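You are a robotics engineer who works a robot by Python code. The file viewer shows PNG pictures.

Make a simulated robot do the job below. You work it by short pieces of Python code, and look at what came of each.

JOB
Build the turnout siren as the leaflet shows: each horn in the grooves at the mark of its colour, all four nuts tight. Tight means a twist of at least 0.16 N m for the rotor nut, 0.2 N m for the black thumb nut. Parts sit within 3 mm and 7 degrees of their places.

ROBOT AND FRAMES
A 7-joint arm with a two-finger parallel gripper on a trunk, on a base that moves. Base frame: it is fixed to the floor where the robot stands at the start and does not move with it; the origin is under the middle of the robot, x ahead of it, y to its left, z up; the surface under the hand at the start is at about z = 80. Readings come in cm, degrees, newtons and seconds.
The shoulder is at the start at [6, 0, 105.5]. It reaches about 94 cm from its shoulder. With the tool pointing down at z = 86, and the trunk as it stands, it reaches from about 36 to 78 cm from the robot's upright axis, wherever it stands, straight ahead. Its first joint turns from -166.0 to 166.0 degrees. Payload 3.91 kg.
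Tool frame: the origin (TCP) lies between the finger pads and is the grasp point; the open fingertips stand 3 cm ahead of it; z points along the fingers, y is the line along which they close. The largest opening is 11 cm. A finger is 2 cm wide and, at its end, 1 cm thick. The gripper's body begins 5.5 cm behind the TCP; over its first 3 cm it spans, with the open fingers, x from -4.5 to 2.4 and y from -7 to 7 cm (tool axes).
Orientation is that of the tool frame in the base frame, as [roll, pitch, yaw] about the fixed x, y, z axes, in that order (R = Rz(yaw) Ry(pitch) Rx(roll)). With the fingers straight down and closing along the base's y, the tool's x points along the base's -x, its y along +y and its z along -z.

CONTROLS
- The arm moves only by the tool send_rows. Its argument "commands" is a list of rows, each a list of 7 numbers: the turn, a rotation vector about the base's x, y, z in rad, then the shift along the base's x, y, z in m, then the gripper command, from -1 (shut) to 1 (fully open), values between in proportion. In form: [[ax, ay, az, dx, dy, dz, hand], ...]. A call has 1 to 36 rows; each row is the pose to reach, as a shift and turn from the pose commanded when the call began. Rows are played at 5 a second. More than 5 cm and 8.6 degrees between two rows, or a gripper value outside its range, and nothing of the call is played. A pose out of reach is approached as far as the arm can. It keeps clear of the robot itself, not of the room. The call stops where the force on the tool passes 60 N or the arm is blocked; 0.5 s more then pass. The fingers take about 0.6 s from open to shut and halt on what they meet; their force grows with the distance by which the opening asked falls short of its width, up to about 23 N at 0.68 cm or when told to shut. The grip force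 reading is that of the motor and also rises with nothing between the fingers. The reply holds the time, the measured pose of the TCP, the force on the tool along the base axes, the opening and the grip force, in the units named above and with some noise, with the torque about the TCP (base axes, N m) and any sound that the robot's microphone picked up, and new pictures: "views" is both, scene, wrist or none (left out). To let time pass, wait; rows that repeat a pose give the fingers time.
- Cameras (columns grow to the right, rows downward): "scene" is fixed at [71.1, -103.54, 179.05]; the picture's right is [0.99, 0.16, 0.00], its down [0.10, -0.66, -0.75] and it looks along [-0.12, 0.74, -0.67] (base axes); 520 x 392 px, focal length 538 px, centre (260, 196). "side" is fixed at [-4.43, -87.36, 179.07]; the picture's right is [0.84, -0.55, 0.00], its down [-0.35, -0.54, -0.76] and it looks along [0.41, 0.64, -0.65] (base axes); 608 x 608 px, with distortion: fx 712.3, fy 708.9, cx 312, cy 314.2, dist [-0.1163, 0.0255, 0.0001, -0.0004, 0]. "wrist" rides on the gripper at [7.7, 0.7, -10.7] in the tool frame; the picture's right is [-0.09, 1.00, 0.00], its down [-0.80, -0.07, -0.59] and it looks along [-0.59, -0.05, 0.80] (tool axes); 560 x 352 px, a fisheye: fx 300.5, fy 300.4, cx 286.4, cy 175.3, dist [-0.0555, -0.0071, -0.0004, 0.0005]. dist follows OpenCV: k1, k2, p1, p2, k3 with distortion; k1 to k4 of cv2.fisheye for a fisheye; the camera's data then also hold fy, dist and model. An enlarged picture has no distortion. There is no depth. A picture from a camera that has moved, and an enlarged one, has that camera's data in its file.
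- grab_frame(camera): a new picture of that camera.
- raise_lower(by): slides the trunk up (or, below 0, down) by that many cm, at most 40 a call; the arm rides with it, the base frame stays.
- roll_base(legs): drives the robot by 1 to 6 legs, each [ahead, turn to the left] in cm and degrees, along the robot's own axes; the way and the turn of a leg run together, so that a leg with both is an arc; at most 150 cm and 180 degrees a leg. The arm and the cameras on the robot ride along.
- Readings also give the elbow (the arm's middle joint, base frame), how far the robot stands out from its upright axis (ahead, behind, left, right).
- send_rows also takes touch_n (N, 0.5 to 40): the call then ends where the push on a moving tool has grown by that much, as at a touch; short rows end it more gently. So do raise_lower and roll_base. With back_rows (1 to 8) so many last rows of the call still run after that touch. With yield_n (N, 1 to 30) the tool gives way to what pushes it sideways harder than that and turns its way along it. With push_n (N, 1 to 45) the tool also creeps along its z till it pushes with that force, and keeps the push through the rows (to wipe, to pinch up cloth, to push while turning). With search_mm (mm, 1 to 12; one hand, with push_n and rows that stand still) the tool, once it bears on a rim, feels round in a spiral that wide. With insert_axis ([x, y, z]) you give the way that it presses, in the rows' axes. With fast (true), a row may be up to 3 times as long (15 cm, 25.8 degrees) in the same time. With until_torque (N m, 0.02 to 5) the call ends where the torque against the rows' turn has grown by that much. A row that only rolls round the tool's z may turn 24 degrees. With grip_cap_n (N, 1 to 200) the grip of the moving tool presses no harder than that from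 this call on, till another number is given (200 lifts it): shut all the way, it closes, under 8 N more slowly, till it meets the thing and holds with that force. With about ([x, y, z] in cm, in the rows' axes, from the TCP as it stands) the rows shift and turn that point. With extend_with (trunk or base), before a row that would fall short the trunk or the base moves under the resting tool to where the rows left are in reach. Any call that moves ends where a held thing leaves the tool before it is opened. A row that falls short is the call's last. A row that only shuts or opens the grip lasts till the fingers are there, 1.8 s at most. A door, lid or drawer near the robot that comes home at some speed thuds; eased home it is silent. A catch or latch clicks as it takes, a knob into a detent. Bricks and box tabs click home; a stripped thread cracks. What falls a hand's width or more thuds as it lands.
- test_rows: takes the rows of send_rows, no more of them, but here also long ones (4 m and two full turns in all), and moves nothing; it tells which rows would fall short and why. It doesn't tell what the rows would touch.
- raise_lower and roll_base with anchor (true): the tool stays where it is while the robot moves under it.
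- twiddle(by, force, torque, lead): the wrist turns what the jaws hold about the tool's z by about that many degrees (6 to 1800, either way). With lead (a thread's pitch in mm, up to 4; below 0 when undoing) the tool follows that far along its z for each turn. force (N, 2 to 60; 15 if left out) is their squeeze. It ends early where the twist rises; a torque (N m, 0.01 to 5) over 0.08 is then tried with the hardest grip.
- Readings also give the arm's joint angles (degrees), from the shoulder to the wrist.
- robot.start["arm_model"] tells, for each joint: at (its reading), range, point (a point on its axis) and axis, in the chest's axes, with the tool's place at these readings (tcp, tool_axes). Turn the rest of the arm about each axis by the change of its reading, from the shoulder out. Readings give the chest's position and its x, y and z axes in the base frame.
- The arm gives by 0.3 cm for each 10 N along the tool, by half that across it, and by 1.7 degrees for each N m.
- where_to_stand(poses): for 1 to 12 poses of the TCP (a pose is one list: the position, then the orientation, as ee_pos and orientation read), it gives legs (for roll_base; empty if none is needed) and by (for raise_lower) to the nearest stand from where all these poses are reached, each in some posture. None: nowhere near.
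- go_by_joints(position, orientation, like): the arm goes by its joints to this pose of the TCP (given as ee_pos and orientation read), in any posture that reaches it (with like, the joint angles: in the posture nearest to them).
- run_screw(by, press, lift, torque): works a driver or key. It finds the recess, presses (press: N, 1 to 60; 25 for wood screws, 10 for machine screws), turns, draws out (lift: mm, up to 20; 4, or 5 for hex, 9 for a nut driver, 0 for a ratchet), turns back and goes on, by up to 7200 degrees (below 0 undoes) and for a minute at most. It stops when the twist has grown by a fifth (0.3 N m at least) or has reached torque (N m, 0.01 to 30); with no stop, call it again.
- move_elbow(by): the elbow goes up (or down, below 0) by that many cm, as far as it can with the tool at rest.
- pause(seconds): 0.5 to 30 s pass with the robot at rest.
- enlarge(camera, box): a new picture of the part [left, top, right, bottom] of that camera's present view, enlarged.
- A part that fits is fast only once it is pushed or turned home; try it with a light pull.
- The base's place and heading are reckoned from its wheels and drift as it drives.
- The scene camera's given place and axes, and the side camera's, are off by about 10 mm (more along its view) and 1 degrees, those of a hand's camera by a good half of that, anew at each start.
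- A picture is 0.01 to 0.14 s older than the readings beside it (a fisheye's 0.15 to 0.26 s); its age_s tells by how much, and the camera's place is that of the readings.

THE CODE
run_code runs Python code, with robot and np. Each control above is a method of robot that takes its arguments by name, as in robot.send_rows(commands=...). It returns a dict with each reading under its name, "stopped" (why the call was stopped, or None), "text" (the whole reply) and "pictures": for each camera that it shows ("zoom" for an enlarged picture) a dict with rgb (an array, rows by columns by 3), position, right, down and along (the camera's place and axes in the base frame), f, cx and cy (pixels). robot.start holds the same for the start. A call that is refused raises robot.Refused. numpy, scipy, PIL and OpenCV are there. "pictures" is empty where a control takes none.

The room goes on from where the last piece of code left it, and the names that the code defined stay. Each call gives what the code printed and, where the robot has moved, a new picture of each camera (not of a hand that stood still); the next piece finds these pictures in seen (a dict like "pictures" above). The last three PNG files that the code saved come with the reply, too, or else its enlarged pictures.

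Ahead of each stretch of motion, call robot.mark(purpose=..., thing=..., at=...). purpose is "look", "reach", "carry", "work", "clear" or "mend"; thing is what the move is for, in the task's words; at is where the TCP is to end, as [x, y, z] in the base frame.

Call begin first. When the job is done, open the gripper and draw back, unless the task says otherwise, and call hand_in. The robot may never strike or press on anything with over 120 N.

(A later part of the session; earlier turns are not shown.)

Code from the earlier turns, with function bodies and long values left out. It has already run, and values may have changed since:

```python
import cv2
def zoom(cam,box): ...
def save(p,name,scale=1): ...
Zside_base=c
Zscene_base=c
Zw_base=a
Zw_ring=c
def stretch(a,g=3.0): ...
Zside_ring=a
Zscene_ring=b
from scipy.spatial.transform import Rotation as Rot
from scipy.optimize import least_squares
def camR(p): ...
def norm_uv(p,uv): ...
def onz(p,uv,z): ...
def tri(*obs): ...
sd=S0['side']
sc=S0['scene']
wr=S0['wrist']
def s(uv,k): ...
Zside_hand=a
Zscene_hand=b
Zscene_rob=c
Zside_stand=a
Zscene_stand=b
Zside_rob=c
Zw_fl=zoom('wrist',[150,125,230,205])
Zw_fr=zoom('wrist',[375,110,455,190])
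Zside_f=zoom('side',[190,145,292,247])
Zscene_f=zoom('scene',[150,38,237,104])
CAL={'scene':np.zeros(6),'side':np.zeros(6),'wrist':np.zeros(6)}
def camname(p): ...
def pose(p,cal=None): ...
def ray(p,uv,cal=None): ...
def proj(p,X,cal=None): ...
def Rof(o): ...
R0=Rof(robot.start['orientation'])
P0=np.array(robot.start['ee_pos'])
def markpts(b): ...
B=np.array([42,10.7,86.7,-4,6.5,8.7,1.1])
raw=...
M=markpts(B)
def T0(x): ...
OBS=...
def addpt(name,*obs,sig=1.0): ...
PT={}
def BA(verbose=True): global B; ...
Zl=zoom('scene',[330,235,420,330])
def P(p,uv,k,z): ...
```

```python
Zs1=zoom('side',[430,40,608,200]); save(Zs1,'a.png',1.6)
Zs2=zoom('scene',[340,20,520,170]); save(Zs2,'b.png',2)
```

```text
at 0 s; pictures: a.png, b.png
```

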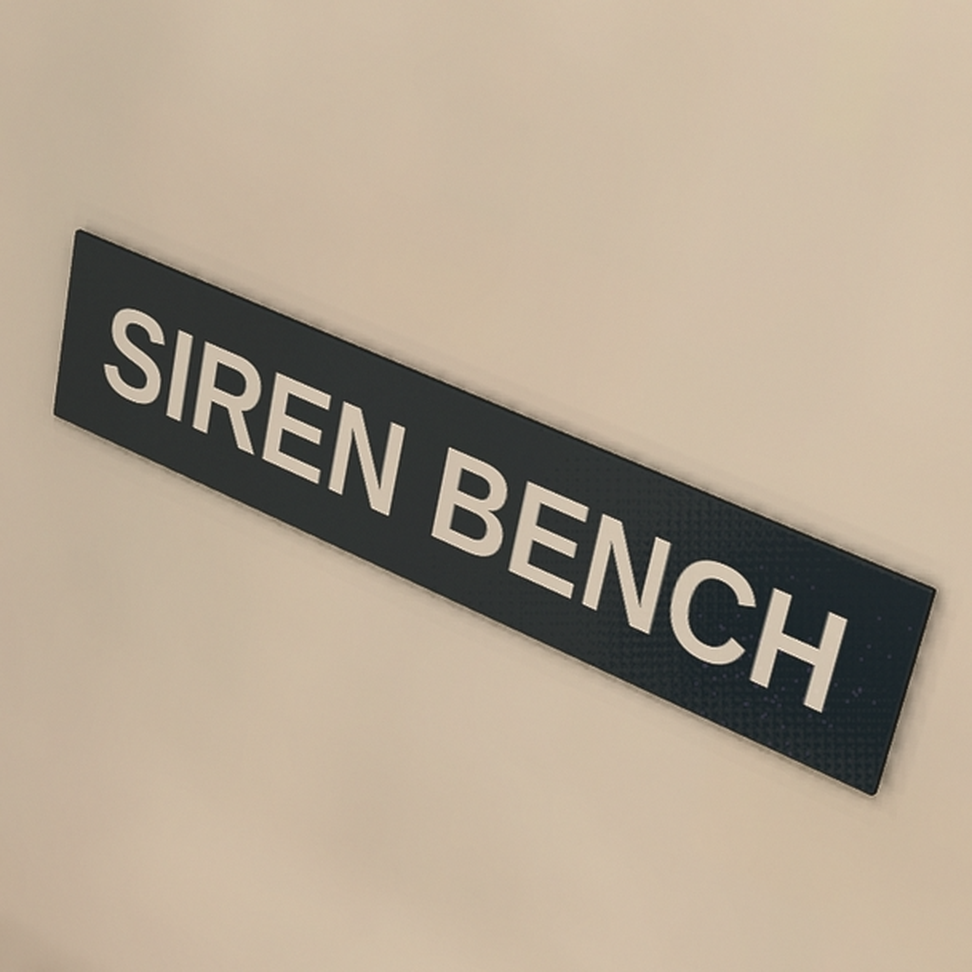

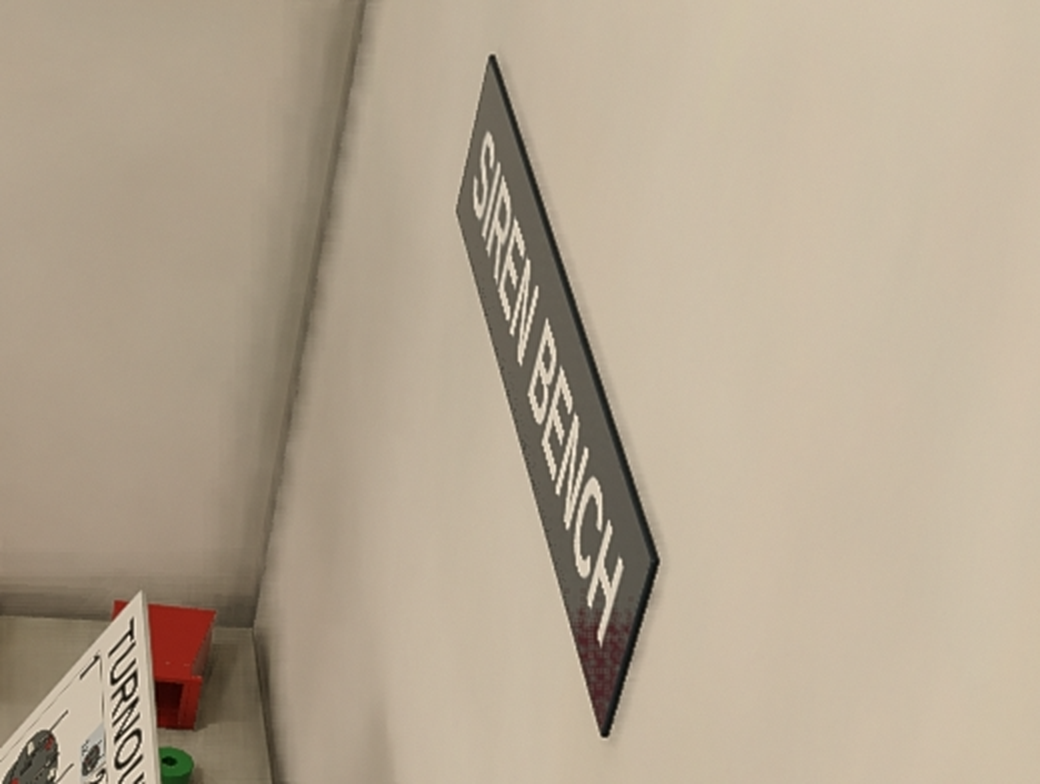

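```python
addpt('sg1',(Zs1,s((77,231),1.6)),(Zs2,s((490,56),2)),sig=1.5)
addpt('sg2',(Zs1,s((54,413),1.6)),(Zs2,s((456,210),2)),sig=1.5)
addpt('sg3',(Zs1,s((932,591),1.6)),(Zs2,s((652,562),2)),sig=1.5)
addpt('sg4',(Zs1,s((872,795),1.6)),(Zs2,s((602,735),2)),sig=1.5)
BA()
TH=np.radians(4.4); RT=Rot.from_rotvec([0,0,TH]).as_matrix()
def tb(X): return np.asarray(X)@RT
def ub(X): return np.asarray(X)@RT.T
for n in ['sg1','sg2','sg3','sg4','LTL','LTR','LBR','foot','spindle','rotor']: print(n,tb(PT[n]))
print('yellow',tb(P(Zl,(539,664),2,81)))
print('sl1',tb(P(Zl,(497,140),2,83.4)),tb(P(Zl,(482,232),2,80)))
print('sl2',tb(P(Zl,(511,306),2,83.4)),tb(P(Zl,(497,399),2,80)))
print('gusset',tb(P(Zl,(355,727),2,80.2)))
for uv in [(750,10),(790,330),(822,560),(850,775)]: print('table edge',tb(P(Zscene_stand,uv,2,80)))
o,d=ray(Zl,s((274,425),2)); o=tb(o);d=tb(d); y=tb(P(Zl,(355,727),2,80.2))[1]; print('gusset up',o+d*(y-o[1])/d[1])
```

```text
rms 0.6112885713096554
 big ('mark', 6) side [ 2.473 -0.131]
 big ('mark', 3) side [0.771 2.751]
 big ('mark', 21) scene [-2.941 -1.493]
 big ('mark', 23) scene [2.39  0.351]
scene [-0.008  0.807 -0.059] [0.159 0.129 1.661] [0.084 0.125 0.138] [0.289 0.267 0.854]
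side [ 0.098 -0.169  0.027] [ 0.531 -0.447  0.842] [0.079 0.141 0.127] [0.322 0.203 0.789]
wrist [0.794 0.008 0.192] [-0.538 -0.365 -0.522] [0.116 0.134 0.146] [0.038 0.047 0.082]
B [42.815 11.566 86.261 -3.052  6.771  9.329  1.274] [0.065 0.092 0.239 0.168 0.047 0.064 0.011]
LBR [ 64.752 -41.038  80.665] [0.245 0.348 0.356]
LTL [ 76.559   1.177 106.572] [0.351 0.418 0.346]
LTR [ 79.78  -39.929 106.258] [0.315 0.371 0.239]
blue [ 31.053 -21.08   80.908] [0.128 0.198 0.302]
foot [ 83.841 -39.691  80.156] [0.354 0.367 0.374]
fs1 [ 40.44   -3.152 122.846] [0.022 0.119 0.072]
fs2 [ 41.544  -3.151 122.845] [0.022 0.119 0.072]
h1 [ 47.059 -11.07   80.862] [0.097 0.139 0.281]
h2 [ 47.781 -24.142  80.863] [0.117 0.211 0.281]
nut1 [ 30.164 -12.185  81.584] [0.119 0.151 0.29 ]
nut2 [32.962 28.891 81.588] [0.102 0.227 0.291]
nut3 [26.614 27.747 81.581] [0.135 0.25  0.291]
rotor [ 51.032 -35.892  83.509] [0.163 0.288 0.292]
scr1 [ 38.692  -0.576 124.367] [0.052 0.049 0.06 ]
scr2 [ 38.688   1.511 124.342] [0.057 0.04  0.064]
scr3 [ 38.672   6.483 124.36 ] [0.07  0.044 0.076]
scr4 [ 38.677   8.569 124.354] [0.054 0.051 0.063]
sg1 [ 87.92    8.923 128.73 ] [0.359 0.254 0.164]
sg2 [ 87.866   8.924 121.93 ] [0.362 0.259 0.162]
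sg3 [ 90.552 -26.656 128.695] [0.363 0.293 0.165]
sg4 [ 90.566 -26.617 121.841] [0.366 0.293 0.155]
spindle [42.812 11.508 91.983] [0.089 0.141 0.233]
stA [36.074  8.074 94.825] [0.072 0.104 0.192]
stB [43.166 18.954 94.825] [0.094 0.157 0.193]
stC [49.135  7.41  94.825] [0.105 0.11  0.193]
sg1 [ 88.345   2.151 128.73 ]
sg2 [ 88.292   2.156 121.93 ]
sg3 [ 88.24  -33.525 128.695]
sg4 [ 88.257 -33.486 121.841]
LTL [ 76.424  -4.7   106.572]
LTR [ 76.482 -45.932 106.258]
LBR [ 61.413 -45.885  80.665]
foot [ 80.549 -46.006  80.156]
spindle [43.568  8.19  91.983]
rotor [ 48.128 -39.701  83.509]
yellow [ 84.421 -35.954  81.   ]
sl1 [ 84.343 -19.568  83.4  ] [ 84.37  -20.073  80.   ]
sl2 [ 84.208 -25.768  83.4  ] [ 84.284 -26.273  80.   ]
gusset [ 79.606 -37.741  80.2  ]
table edge [ 88.127 -17.719  80.   ]
table edge [ 87.982 -34.204  80.   ]
table edge [ 88.01  -44.255  80.   ]
table edge [ 87.969 -52.573  80.   ]
gusset up [ 76.105 -37.741  92.313]
at 0 s; pictures: none, as the robot has not moved
```

```python
import time
Zh1s=zoom('side',[335,335,437,437]); save(Zh1s,'a.png',1.9)
Zh1c=zoom('scene',[205,212,305,294]); save(Zh1c,'b.png',2.4)
Zh1w=zoom('wrist',[135,105,245,180]); save(Zh1w,'c.png',2)
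```

```text
at 0 s; pictures: a.png, b.png, c.png
```

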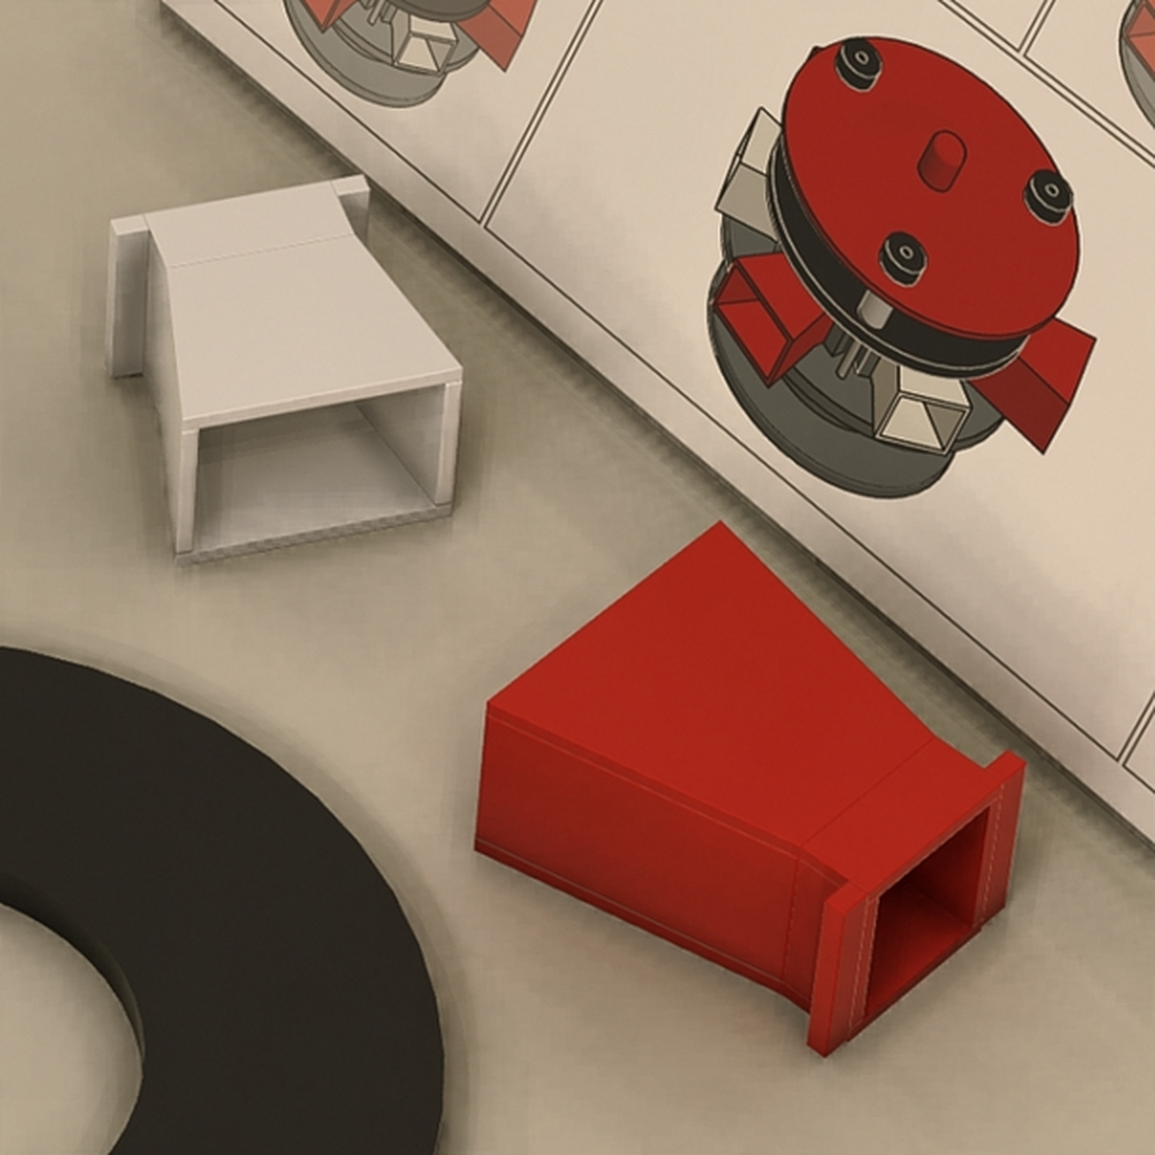

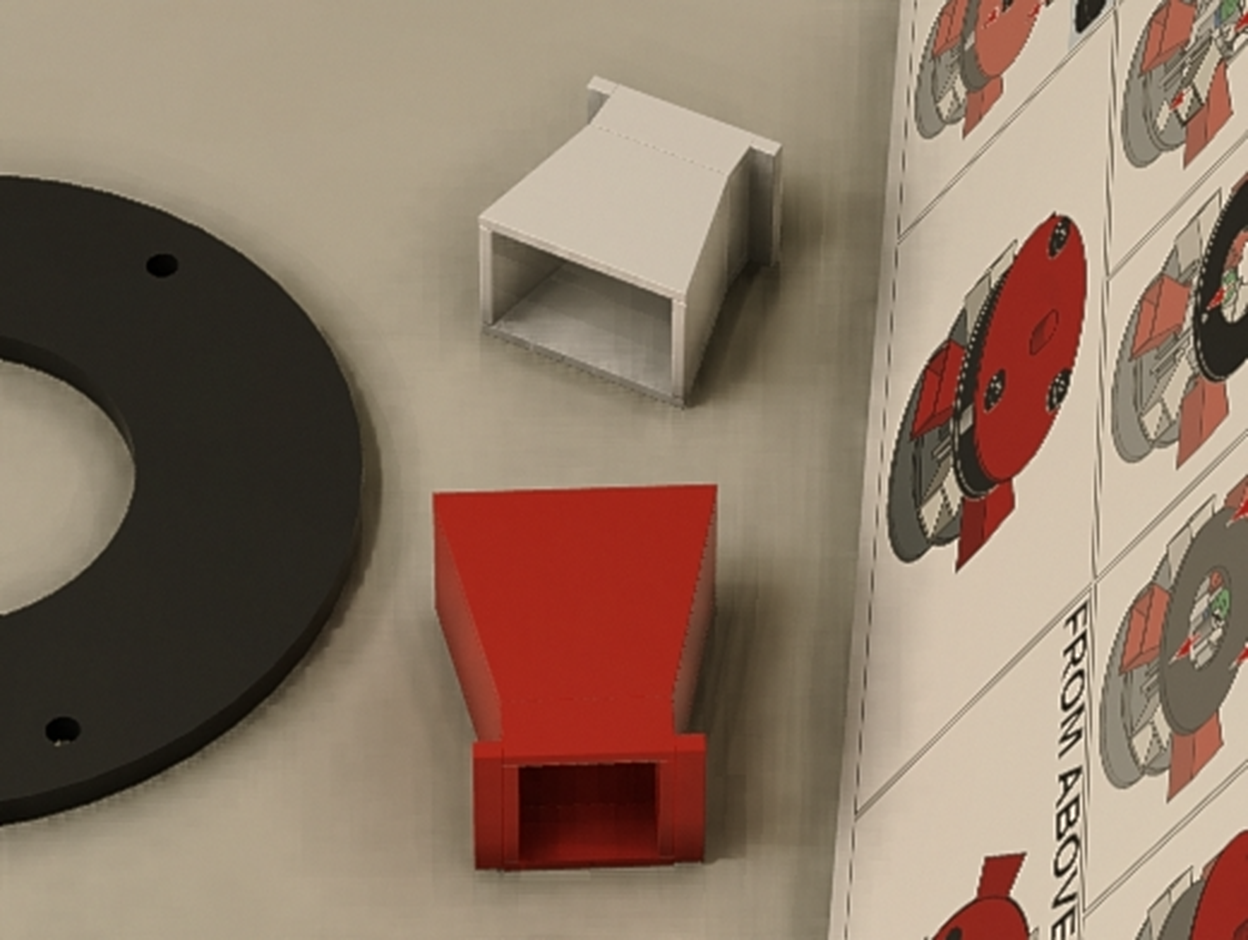

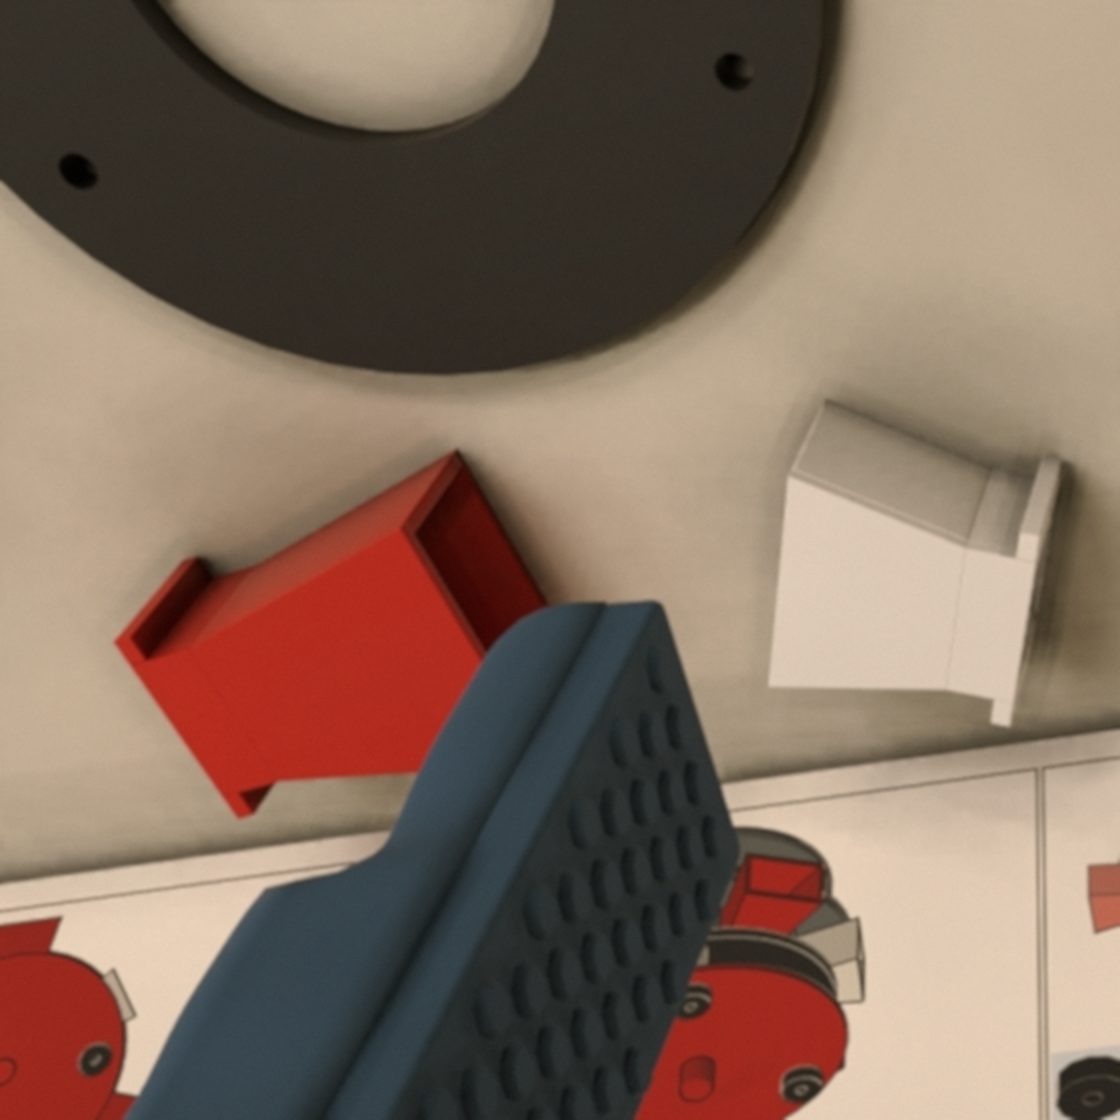

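```python
def a3(name,a,b,c,sig=1.0):
    obs=[]
    if a: obs.append((Zh1s,s(a,1.9)))
    if b: obs.append((Zh1c,s(b,2.4)))
    if c: obs.append((Zh1w,s(c,2)))
    addpt(name,*obs,sig=sig)
a3('R1mt1',(488,703),(433,493),(403,528)); a3('R1mt2',(721,520),(717,485),None); a3('R1mb1',(474,849),None,(458,451))
a3('R1ft1',(842,908),(473,757),(115,641)); a3('R1ft2',(1025,765),(706,750),(241,818)); a3('R1fi1',(826,897),(472,743),(131,638))
a3('R1fb1',(824,1058),(475,869),None); a3('R1n1',(803,846),(501,701),(192,648)); a3('R1n2',(932,738),(673,697),(274,780))
a3('W1mt1',(182,420),(479,216),(789,472)); a3('W1mt2',(462,369),(686,293),(769,686)); a3('W1mb1',(177,563),(483,334),(826,401))
a3('W1ft1',(110,219),(595,75),(1036,562)); a3('W1ft2',(363,175),(781,144),(1011,725)); a3('W1n1',(168,266),(592,124),(963,546)); a3('W1n2',(356,234),(724,174),(946,690))
addpt('h1',(Zh1w,s((734,72),2))); addpt('h2',(Zh1w,s((78,171),2)))
BA()
for h in('R1','W1'):
    f=(PT[h+'ft1']+PT[h+'ft2'])/2; m=(PT[h+'mt1']+PT[h+'mt2'])/2; u=m-f; u[2]=0; u/=np.linalg.norm(u); v=np.array([-u[1],u[0],0])
    print(h,f,np.degrees(np.arctan2(u[1],u[0])))
    for n in PT:
        if n.startswith(h): d=PT[n]-f; print('  ',n,np.array([d@u,d@v,PT[n][2]]))
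```

```text
rms 0.8493799616887057
 big ('mark', 6) side [ 2.496 -0.13 ]
 big ('mark', 3) side [0.804 2.782]
 big ('mark', 21) scene [-2.987 -1.514]
 big ('mark', 23) scene [2.341 0.318]
 big ('pt', 'R1n2') scene [-2.396 -0.236]
 big ('pt', 'W1ft1') wrist [  0.088 -11.596]
scene [-0.002  0.801 -0.057] [0.171 0.137 1.683] [0.08  0.12  0.137] [0.28  0.261 0.82 ]
side [ 0.099 -0.164  0.025] [ 0.514 -0.451  0.877] [0.077 0.137 0.126] [0.31  0.199 0.753]
wrist [ 0.795 -0.     0.197] [-0.537 -0.365 -0.521] [0.103 0.126 0.138] [0.036 0.044 0.081]
B [42.814 11.562 86.272 -3.055  6.769  9.326  1.273] [0.064 0.085 0.226 0.166 0.045 0.061 0.011]
LBR [ 64.746 -41.029  80.674] [0.241 0.339 0.346]
LTL [ 76.556   1.188 106.567] [0.345 0.416 0.344]
LTR [ 79.78  -39.91  106.248] [0.309 0.356 0.236]
R1fb1 [ 56.514 -25.767  80.111] [0.156 0.221 0.286]
R1fi1 [ 56.46  -25.406  83.633] [0.15  0.211 0.256]
R1ft1 [ 56.512 -25.745  83.648] [0.151 0.214 0.257]
R1ft2 [ 60.997 -24.866  83.541] [0.173 0.212 0.258]
R1mb1 [ 54.536 -19.107  80.072] [0.14  0.176 0.278]
R1mt1 [ 54.549 -19.092  83.565] [0.134 0.173 0.254]
R1mt2 [ 60.224 -17.98   83.633] [0.165 0.182 0.261]
R1n1 [ 56.849 -24.306  83.585] [0.152 0.206 0.256]
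R1n2 [ 60.055 -23.709  83.663] [0.171 0.205 0.257]
W1ft1 [55.875 -6.592 83.707] [0.134 0.111 0.251]
W1ft2 [60.2   -7.984 83.6  ] [0.157 0.121 0.253]
W1mb1 [ 54.159 -11.167  80.097] [0.128 0.133 0.276]
W1mt1 [ 54.092 -11.161  83.596] [0.125 0.129 0.251]
W1mt2 [ 58.788 -12.755  83.609] [0.151 0.142 0.254]
W1n1 [55.998 -8.079 83.673] [0.135 0.118 0.252]
W1n2 [59.181 -9.149 83.661] [0.154 0.127 0.254]
blue [ 31.052 -21.075  80.922] [0.124 0.193 0.286]
foot [ 83.836 -39.677  80.157] [0.346 0.353 0.366]
fs1 [ 40.44   -3.141 122.84 ] [0.022 0.113 0.069]
fs2 [ 41.544  -3.14  122.839] [0.022 0.113 0.069]
h1 [ 47.062 -11.058  80.863] [0.094 0.127 0.268]
h2 [ 47.782 -24.129  80.864] [0.115 0.2   0.268]
nut1 [ 30.164 -12.182  81.599] [0.115 0.148 0.272]
nut2 [32.965 28.88  81.604] [0.1   0.21  0.273]
nut3 [26.617 27.736 81.596] [0.132 0.236 0.273]
rotor [ 51.025 -35.883  83.525] [0.158 0.28  0.275]
scr1 [ 38.689  -0.574 124.366] [0.051 0.048 0.06 ]
scr2 [ 38.685   1.513 124.341] [0.056 0.039 0.063]
scr3 [ 38.669   6.482 124.36 ] [0.068 0.043 0.073]
scr4 [ 38.674   8.566 124.354] [0.053 0.05  0.062]
sg1 [ 87.918   8.938 128.72 ] [0.348 0.248 0.161]
sg2 [ 87.864   8.937 121.922] [0.351 0.254 0.16 ]
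sg3 [ 90.553 -26.635 128.683] [0.353 0.28  0.159]
sg4 [ 90.566 -26.596 121.829] [0.356 0.281 0.15 ]
spindle [42.81  11.505 91.991] [0.088 0.138 0.225]
stA [36.074  8.072 94.832] [0.072 0.101 0.184]
stB [43.165 18.949 94.832] [0.094 0.152 0.185]
stC [49.132  7.408 94.832] [0.104 0.108 0.185]
R1 [ 58.754 -25.305  83.594] 101.42909253121725
   R1fb1 [-0.008  2.288 80.111]
   R1fi1 [ 0.356  2.269 83.633]
   R1ft1 [ 0.013  2.285 83.648]
   R1ft2 [-0.013 -2.285 83.541]
   R1mb1 [ 6.912  2.907 80.072]
   R1mt1 [ 6.923  2.891 83.565]
   R1mt2 [ 6.889 -2.891 83.633]
   R1n1 [ 1.357  1.669 83.585]
   R1n2 [ 1.307 -1.591 83.663]
W1 [58.038 -7.288 83.654] -108.88700779754268
   W1ft1 [ 0.041 -2.271 83.707]
   W1ft2 [-0.041  2.271 83.6  ]
   W1mb1 [ 4.926 -2.415 80.097]
   W1mt1 [ 4.942 -2.48  83.596]
   W1mt2 [ 4.93   2.48  83.609]
   W1n1 [ 1.409 -1.673 83.673]
   W1n2 [ 1.39   1.684 83.661]
at 0 s; pictures: none, as the robot has not moved
```

```python
OBS[:]=[o for o in OBS if not(o[2][0]=='pt' and o[2][1]=='W1ft1' and o[0] is Zh1w)]
def ortho(p,c,half,z,ppc=40,ang=0):
    n=int(2*half*ppc); g=(np.arange(n)+0.5)/ppc-half
    U,V=np.meshgrid(g,-g); a=np.radians(ang)
    X=np.stack([c[0]+U*np.cos(a)-V*np.sin(a),c[1]+U*np.sin(a)+V*np.cos(a),np.full_like(U,z)],-1).reshape(-1,3)
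    uv=proj(p,X).reshape(n,n,2).astype(np.float32)
    return cv2.remap(p['rgb'],uv[...,0],uv[...,1],cv2.INTER_CUBIC)
Zp=zoom('side',[195,285,265,355]); save(stretch(Zp['rgb'],1.8),'a.png',2)
Zq=zoom('scene',[185,140,245,185]); save(stretch(Zq['rgb'],1.8),'b.png',2.4)
Zw_base6=zoom('wrist',[290,12,400,105]); save(stretch(Zw_base6['rgb'],1.8),'c.png',2)
```

```text
at 0 s; pictures: a.png, b.png, c.png
```

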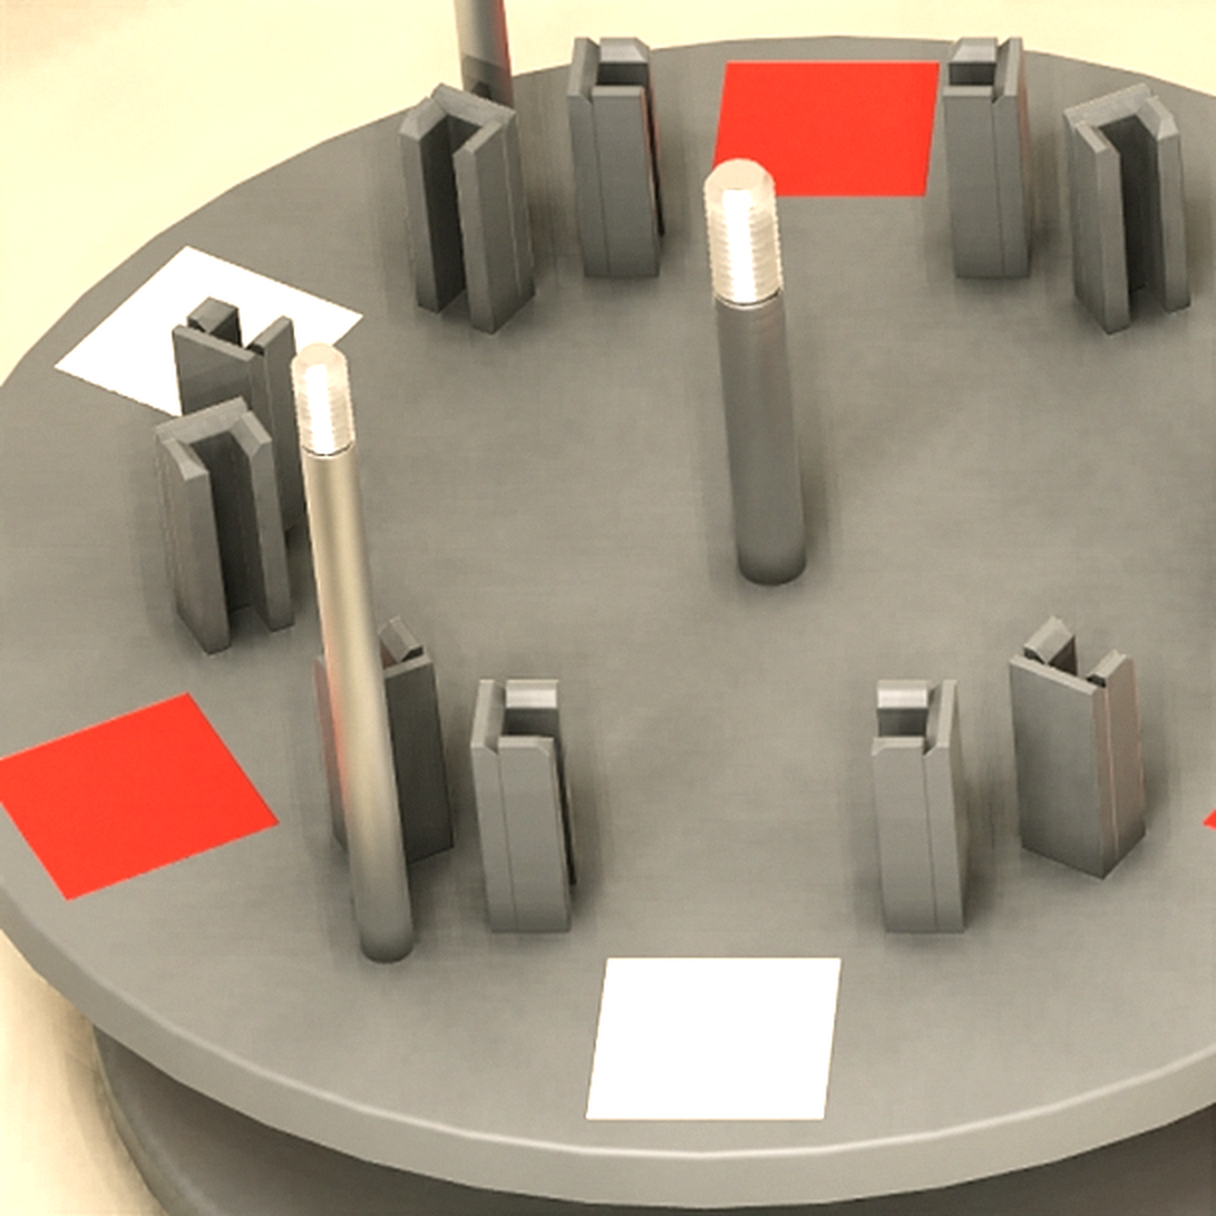

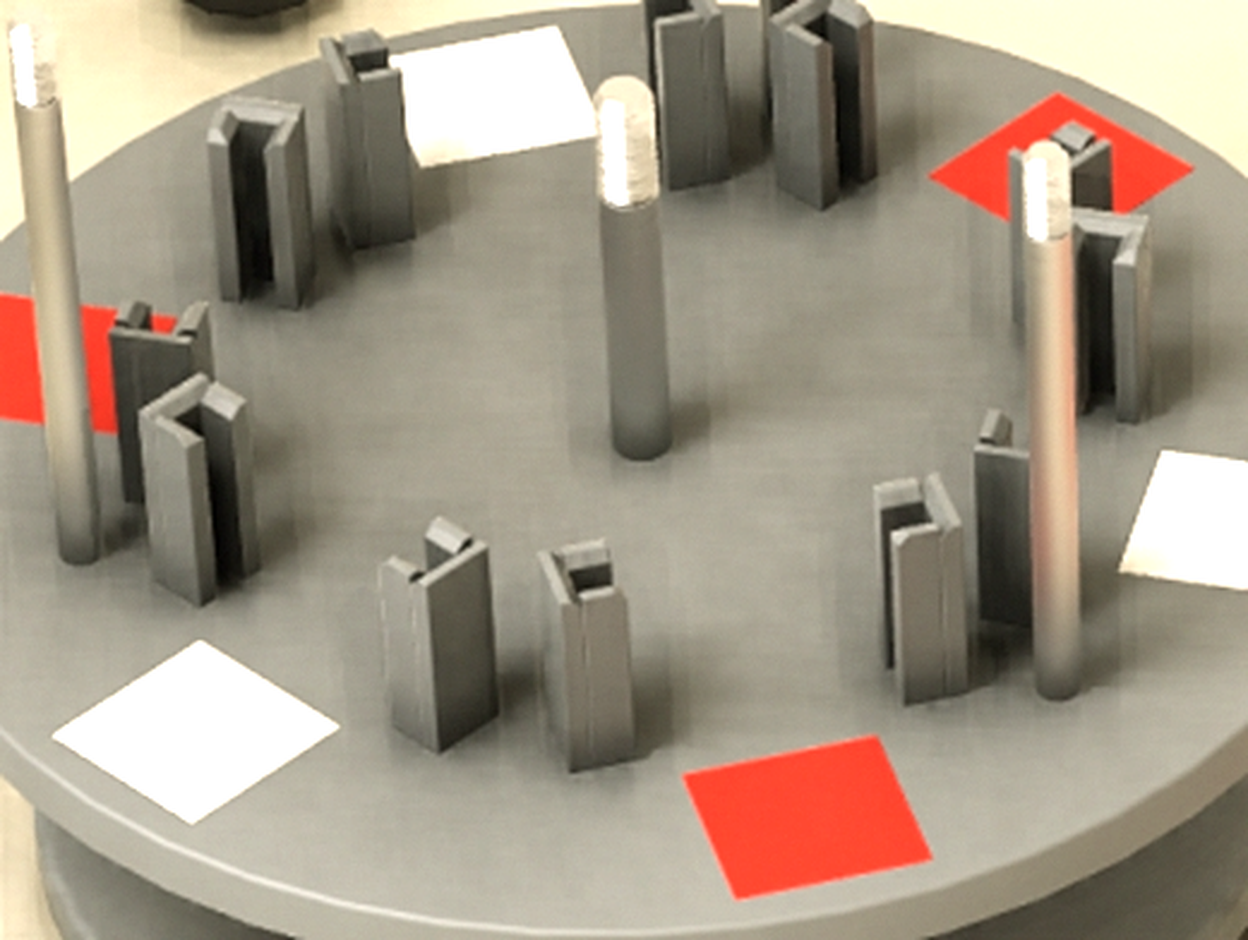

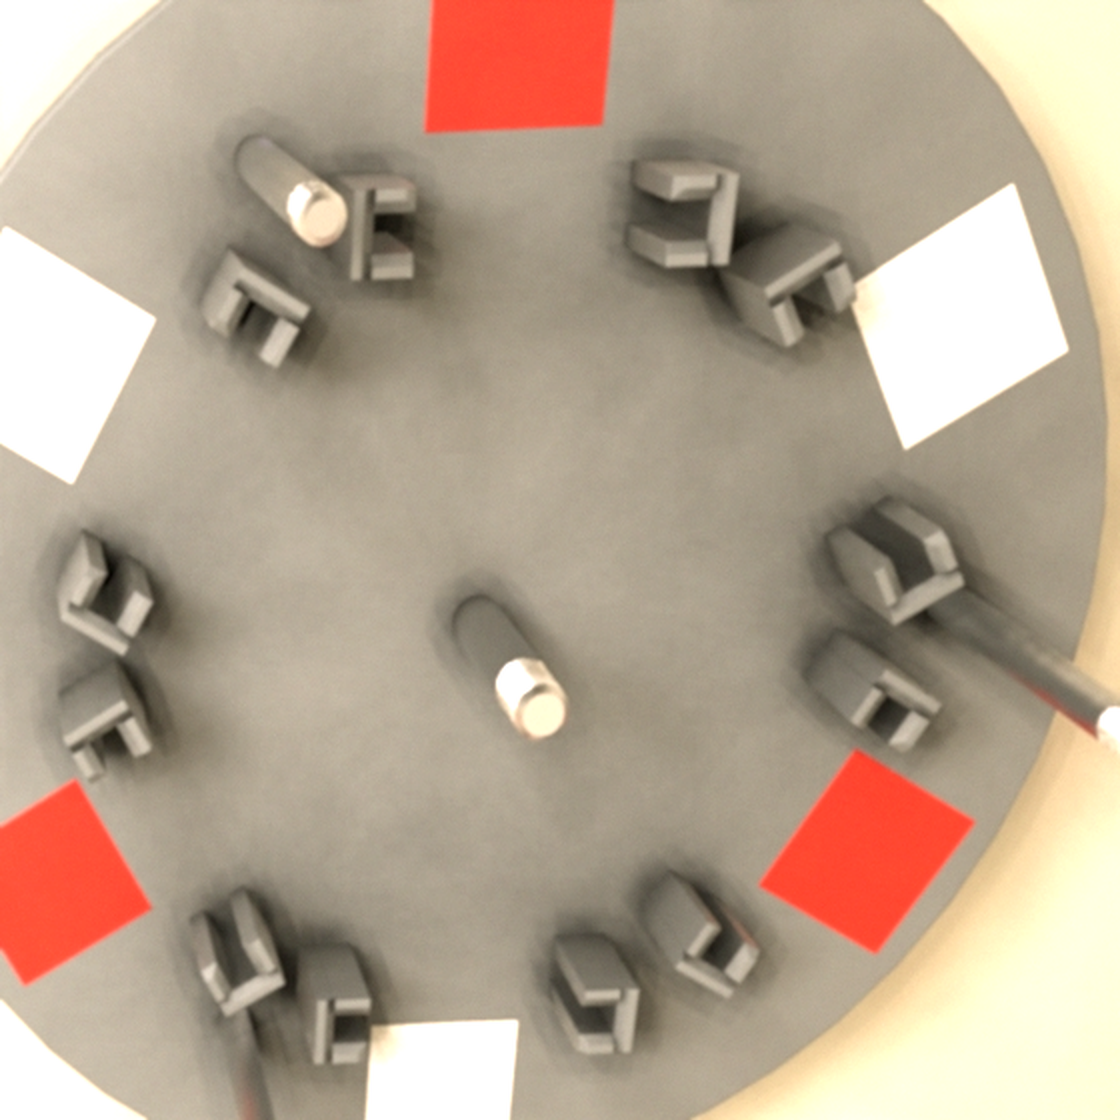

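```python
def loc(X,k):
    a=np.radians(B[3]+60*k); d=np.asarray(X)-B[:3]; return np.array([d[0]*np.cos(a)+d[1]*np.sin(a),-d[0]*np.sin(a)+d[1]*np.cos(a),d[2]])
def onvert(p,uv,X):
    o,d=ray(p,uv); t=((X[:2]-o[:2])@d[:2])/(d[:2]@d[:2]); return o+t*d
zb=B[2]
for uv in [(492,931),(570,931),(577,884),(886,931),(964,931)]: print('front',loc(P(Zp,uv,2,zb),4))
for uv in [(585,275),(658,275),(664,235),(956,276),(1029,276)]: print('back',loc(P(Zp,uv,2,zb),1))
for uv in [(209,653),(230,645),(274,632),(294,625)]: print('left',loc(P(Zp,uv,2,zb),3))
X=P(Zp,(964,931),2,zb); print('post top',onvert(Zp,s((950,744),2),X)[2]-zb)
print('spindle foot',loc(P(Zp,(772,560),2,zb),0),'dia',np.linalg.norm(P(Zp,(738,560),2,zb)-P(Zp,(806,560),2,zb)))
print('thread start',onvert(Zp,s((746,281),2),B[:3])[2]-zb,'top',onvert(Zp,s((739,175),2),B[:3])[2]-zb)
X=P(Zp,(387,944),2,zb);print('stud foot',loc(X,3.5),'dia',np.linalg.norm(P(Zp,(361,944),2,zb)-P(Zp,(413,944),2,zb)))
print('thread start',onvert(Zp,s((328,438),2),X)[2]-zb,'top',onvert(Zp,s((319,355),2),X)[2]-zb)
print('plate R',np.linalg.norm(loc(P(Zp,(700,1150),2,zb),0)))
# ring
def circ(pts):
    pts=np.array(pts)[:,:2]; A=np.c_[2*pts,np.ones(len(pts))]; x=np.linalg.lstsq(A,(pts**2).sum(1),rcond=None)[0]; return x[:2],np.sqrt(x[2]+x[0]**2+x[1]**2)
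print('ring out',circ([P(Zside_ring,u,1.6,80.8) for u in [(485,120),(46,455),(932,455),(490,804),(150,230),(820,222)]]))
print('ring in',circ([P(Zside_ring,u,1.6,80.8) for u in [(487,288),(282,447),(696,447),(490,608)]]))
print('ring hole dia',np.linalg.norm(P(Zside_ring,(821,562),1.6,80.8)-P(Zside_ring,(858,562),1.6,80.8)))
print('yellow dia',np.linalg.norm(P(Zl,(497,664),2,81)-P(Zl,(582,664),2,81)),np.linalg.norm(P(Zl,(522,664),2,81)-P(Zl,(556,664),2,81)))
X=P(Zl,(537,714),2,80); print('yellow h',onvert(Zl,s((539,699),2),X))
print('sleeve dia',np.linalg.norm(P(Zl,(478,306),2,83.4)-P(Zl,(544,306),2,83.4)),np.linalg.norm(P(Zl,(499,306),2,83.4)-P(Zl,(524,306),2,83.4)))
X=P(Zl,(497,399),2,80); print('sleeve h',onvert(Zl,s((509,331),2),X))
Zr=zoom('side',[372,428,474,530]); save(Zr,'a.png',1.8)
Zr2=zoom('scene',[165,285,252,350]); save(Zr2,'b.png',2)
Zleg=zoom('side',[60,380,330,608]); save(stretch(Zleg['rgb'],2),'c.png',1.6)
```

```text
front [ 6.333 -2.635  0.   ]
front [ 6.334 -1.763  0.   ]
front [ 5.552 -1.756  0.   ]
front [6.337 1.771 0.   ]
front [6.337 2.643 0.   ]
back [5.232 2.647 0.   ]
back [5.231 1.778 0.   ]
back [5.985 1.772 0.   ]
back [ 5.209 -1.769  0.   ]
back [ 5.208 -2.637  0.   ]
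left [ 6.292 -1.782  0.   ]
left [ 6.028 -1.79   0.   ]
left [ 5.498 -1.746  0.   ]
left [ 5.249 -1.744  0.   ]
post top 2.790577238488652
spindle foot [0.006 0.028 0.   ] dia 0.7871844778644106
thread start 4.200060502900868 top 5.741482665965236
stud foot [ 7.564 -0.006  0.   ] dia 0.5808542522337803
thread start 7.3830732183116226 top 8.544126802398708
plate R 9.891780394574004
ring out (array([ 43.76 , -17.718]), np.float64(8.98832905877078))
ring in (array([ 43.689, -17.775]), np.float64(4.180581663497405))
ring hole dia 0.7326757994336698
yellow dia 2.239818986213327 0.8959251354373441
yellow h [ 86.967 -30.209  80.641]
sleeve dia 1.828668961507502 0.6926796724501025
sleeve h [ 85.945 -19.703  82.903]
at 0 s; pictures: a.png, b.png, c.png
```

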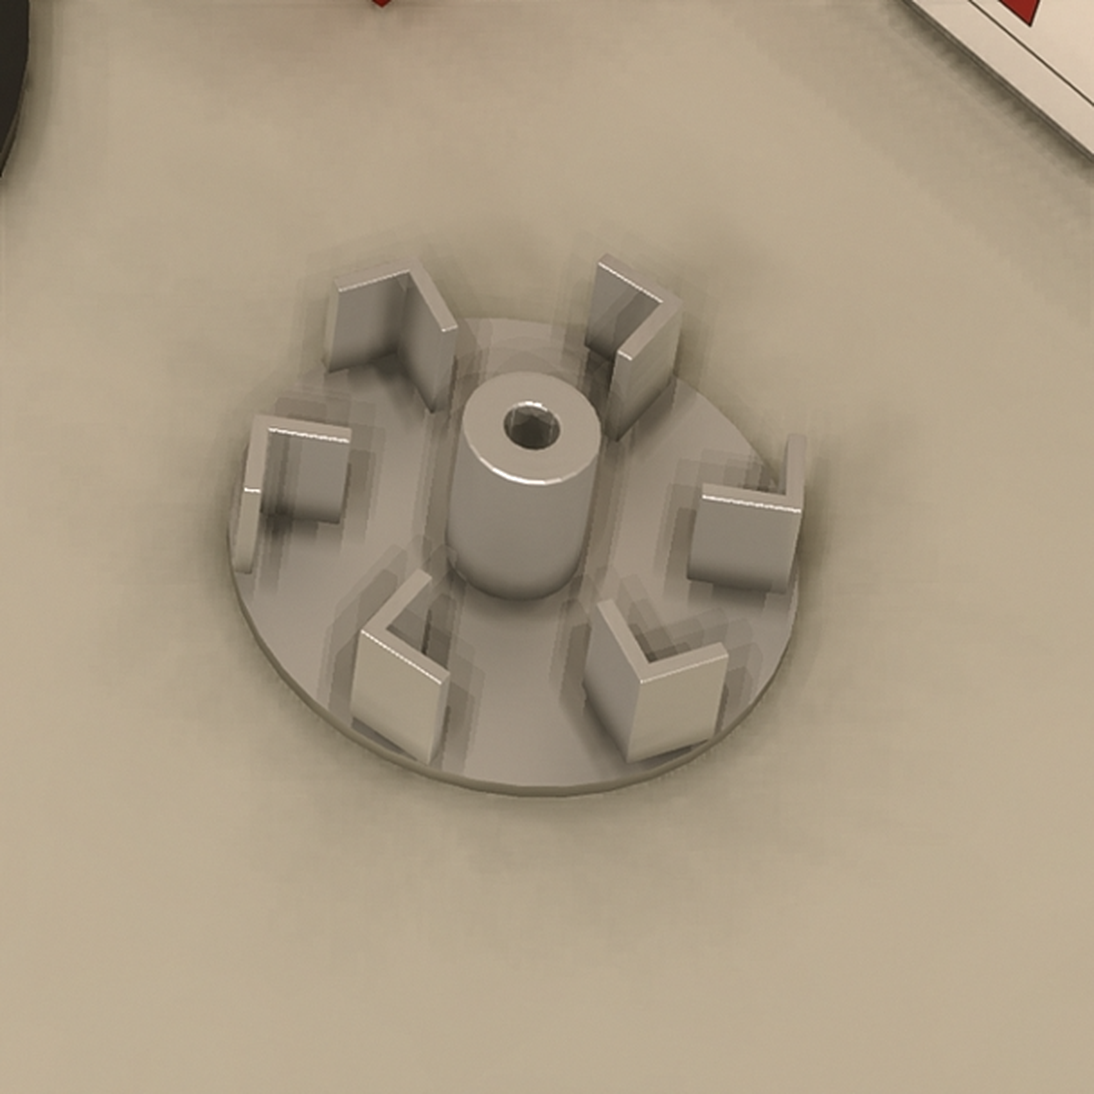

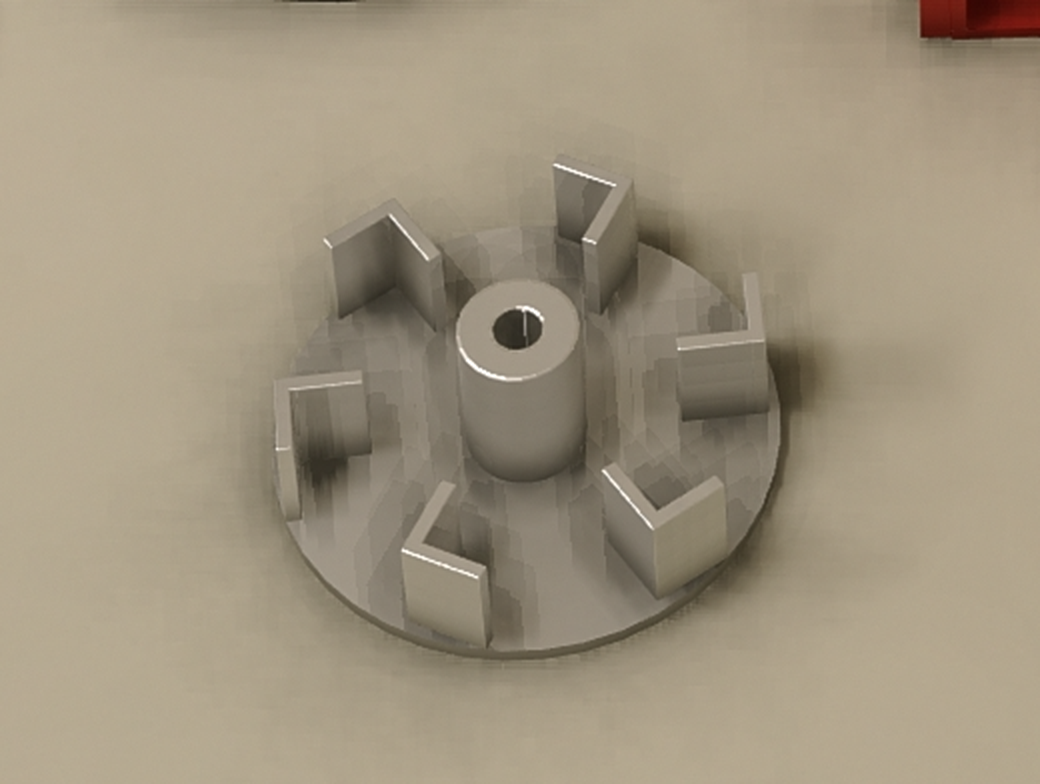

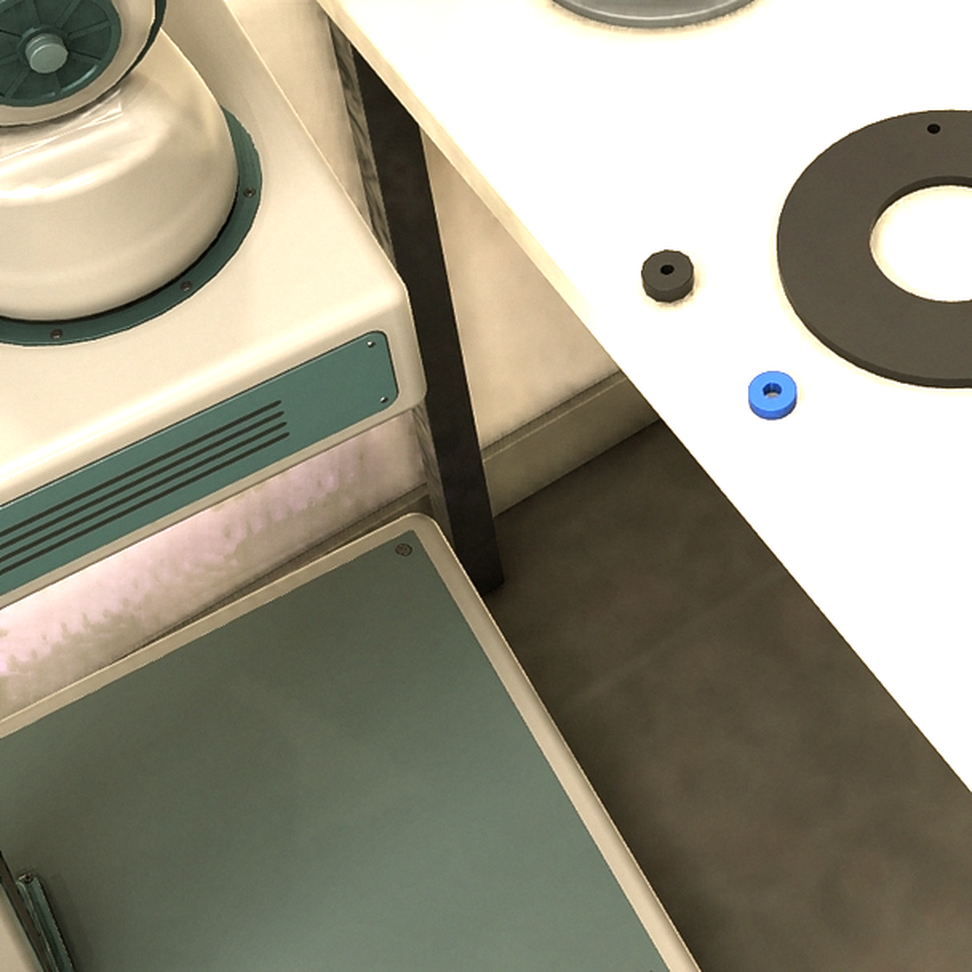

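```python
print('leg foot',tb(P(Zleg,(505,585),1.6,0)),tb(P(Zleg,(487,594),1.6,0)))
print('skirting',tb(P(Zleg,(495,517),1.6,0)),tb(P(Zleg,(660,420),1.6,0)))
for z in (20,24,26,28,30): print(z,'base corner',P(Zleg,(425,515),1.6,z),P(Zleg,(698,970),1.6,z),P(Zleg,(0,715),1.6,z))
print('table corner',tb(P(Zscene_rob,(441,106),2,80)),tb(P(Zscene_rob,(958,130),2,80)))
Zb1=zoom('scene',[0,200,140,392]); save(stretch(Zb1['rgb'],1.6),'a.png',2)
Zb2=zoom('scene',[0,0,180,230]); save(stretch(Zb2['rgb'],1.4),'b.png',2)
Zb3=zoom('side',[0,0,300,440]); save(stretch(Zb3['rgb'],1.3),'c.png',1.7)
```

```text
leg foot [33.276 25.84   0.   ] [31.678 26.005  0.   ]
skirting [35.925 32.028  0.   ] [52.347 31.887  0.   ]
20 base corner [24.927 24.116 20.   ] [ 25.302 -16.915  20.   ] [-6.813 25.297 20.   ]
24 base corner [24.212 21.321 24.   ] [ 24.577 -18.676  24.   ] [-6.729 22.474 24.   ]
26 base corner [23.854 19.924 26.   ] [ 24.215 -19.556  26.   ] [-6.687 21.062 26.   ]
28 base corner [23.497 18.527 28.   ] [ 23.852 -20.436  28.   ] [-6.645 19.65  28.   ]
30 base corner [23.139 17.13  30.   ] [ 23.49  -21.317  30.   ] [-6.603 18.238 30.   ]
table corner [25.722 30.365 80.   ] [88.022 30.694 80.   ]
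at 0 s; pictures: a.png, b.png, c.png
```

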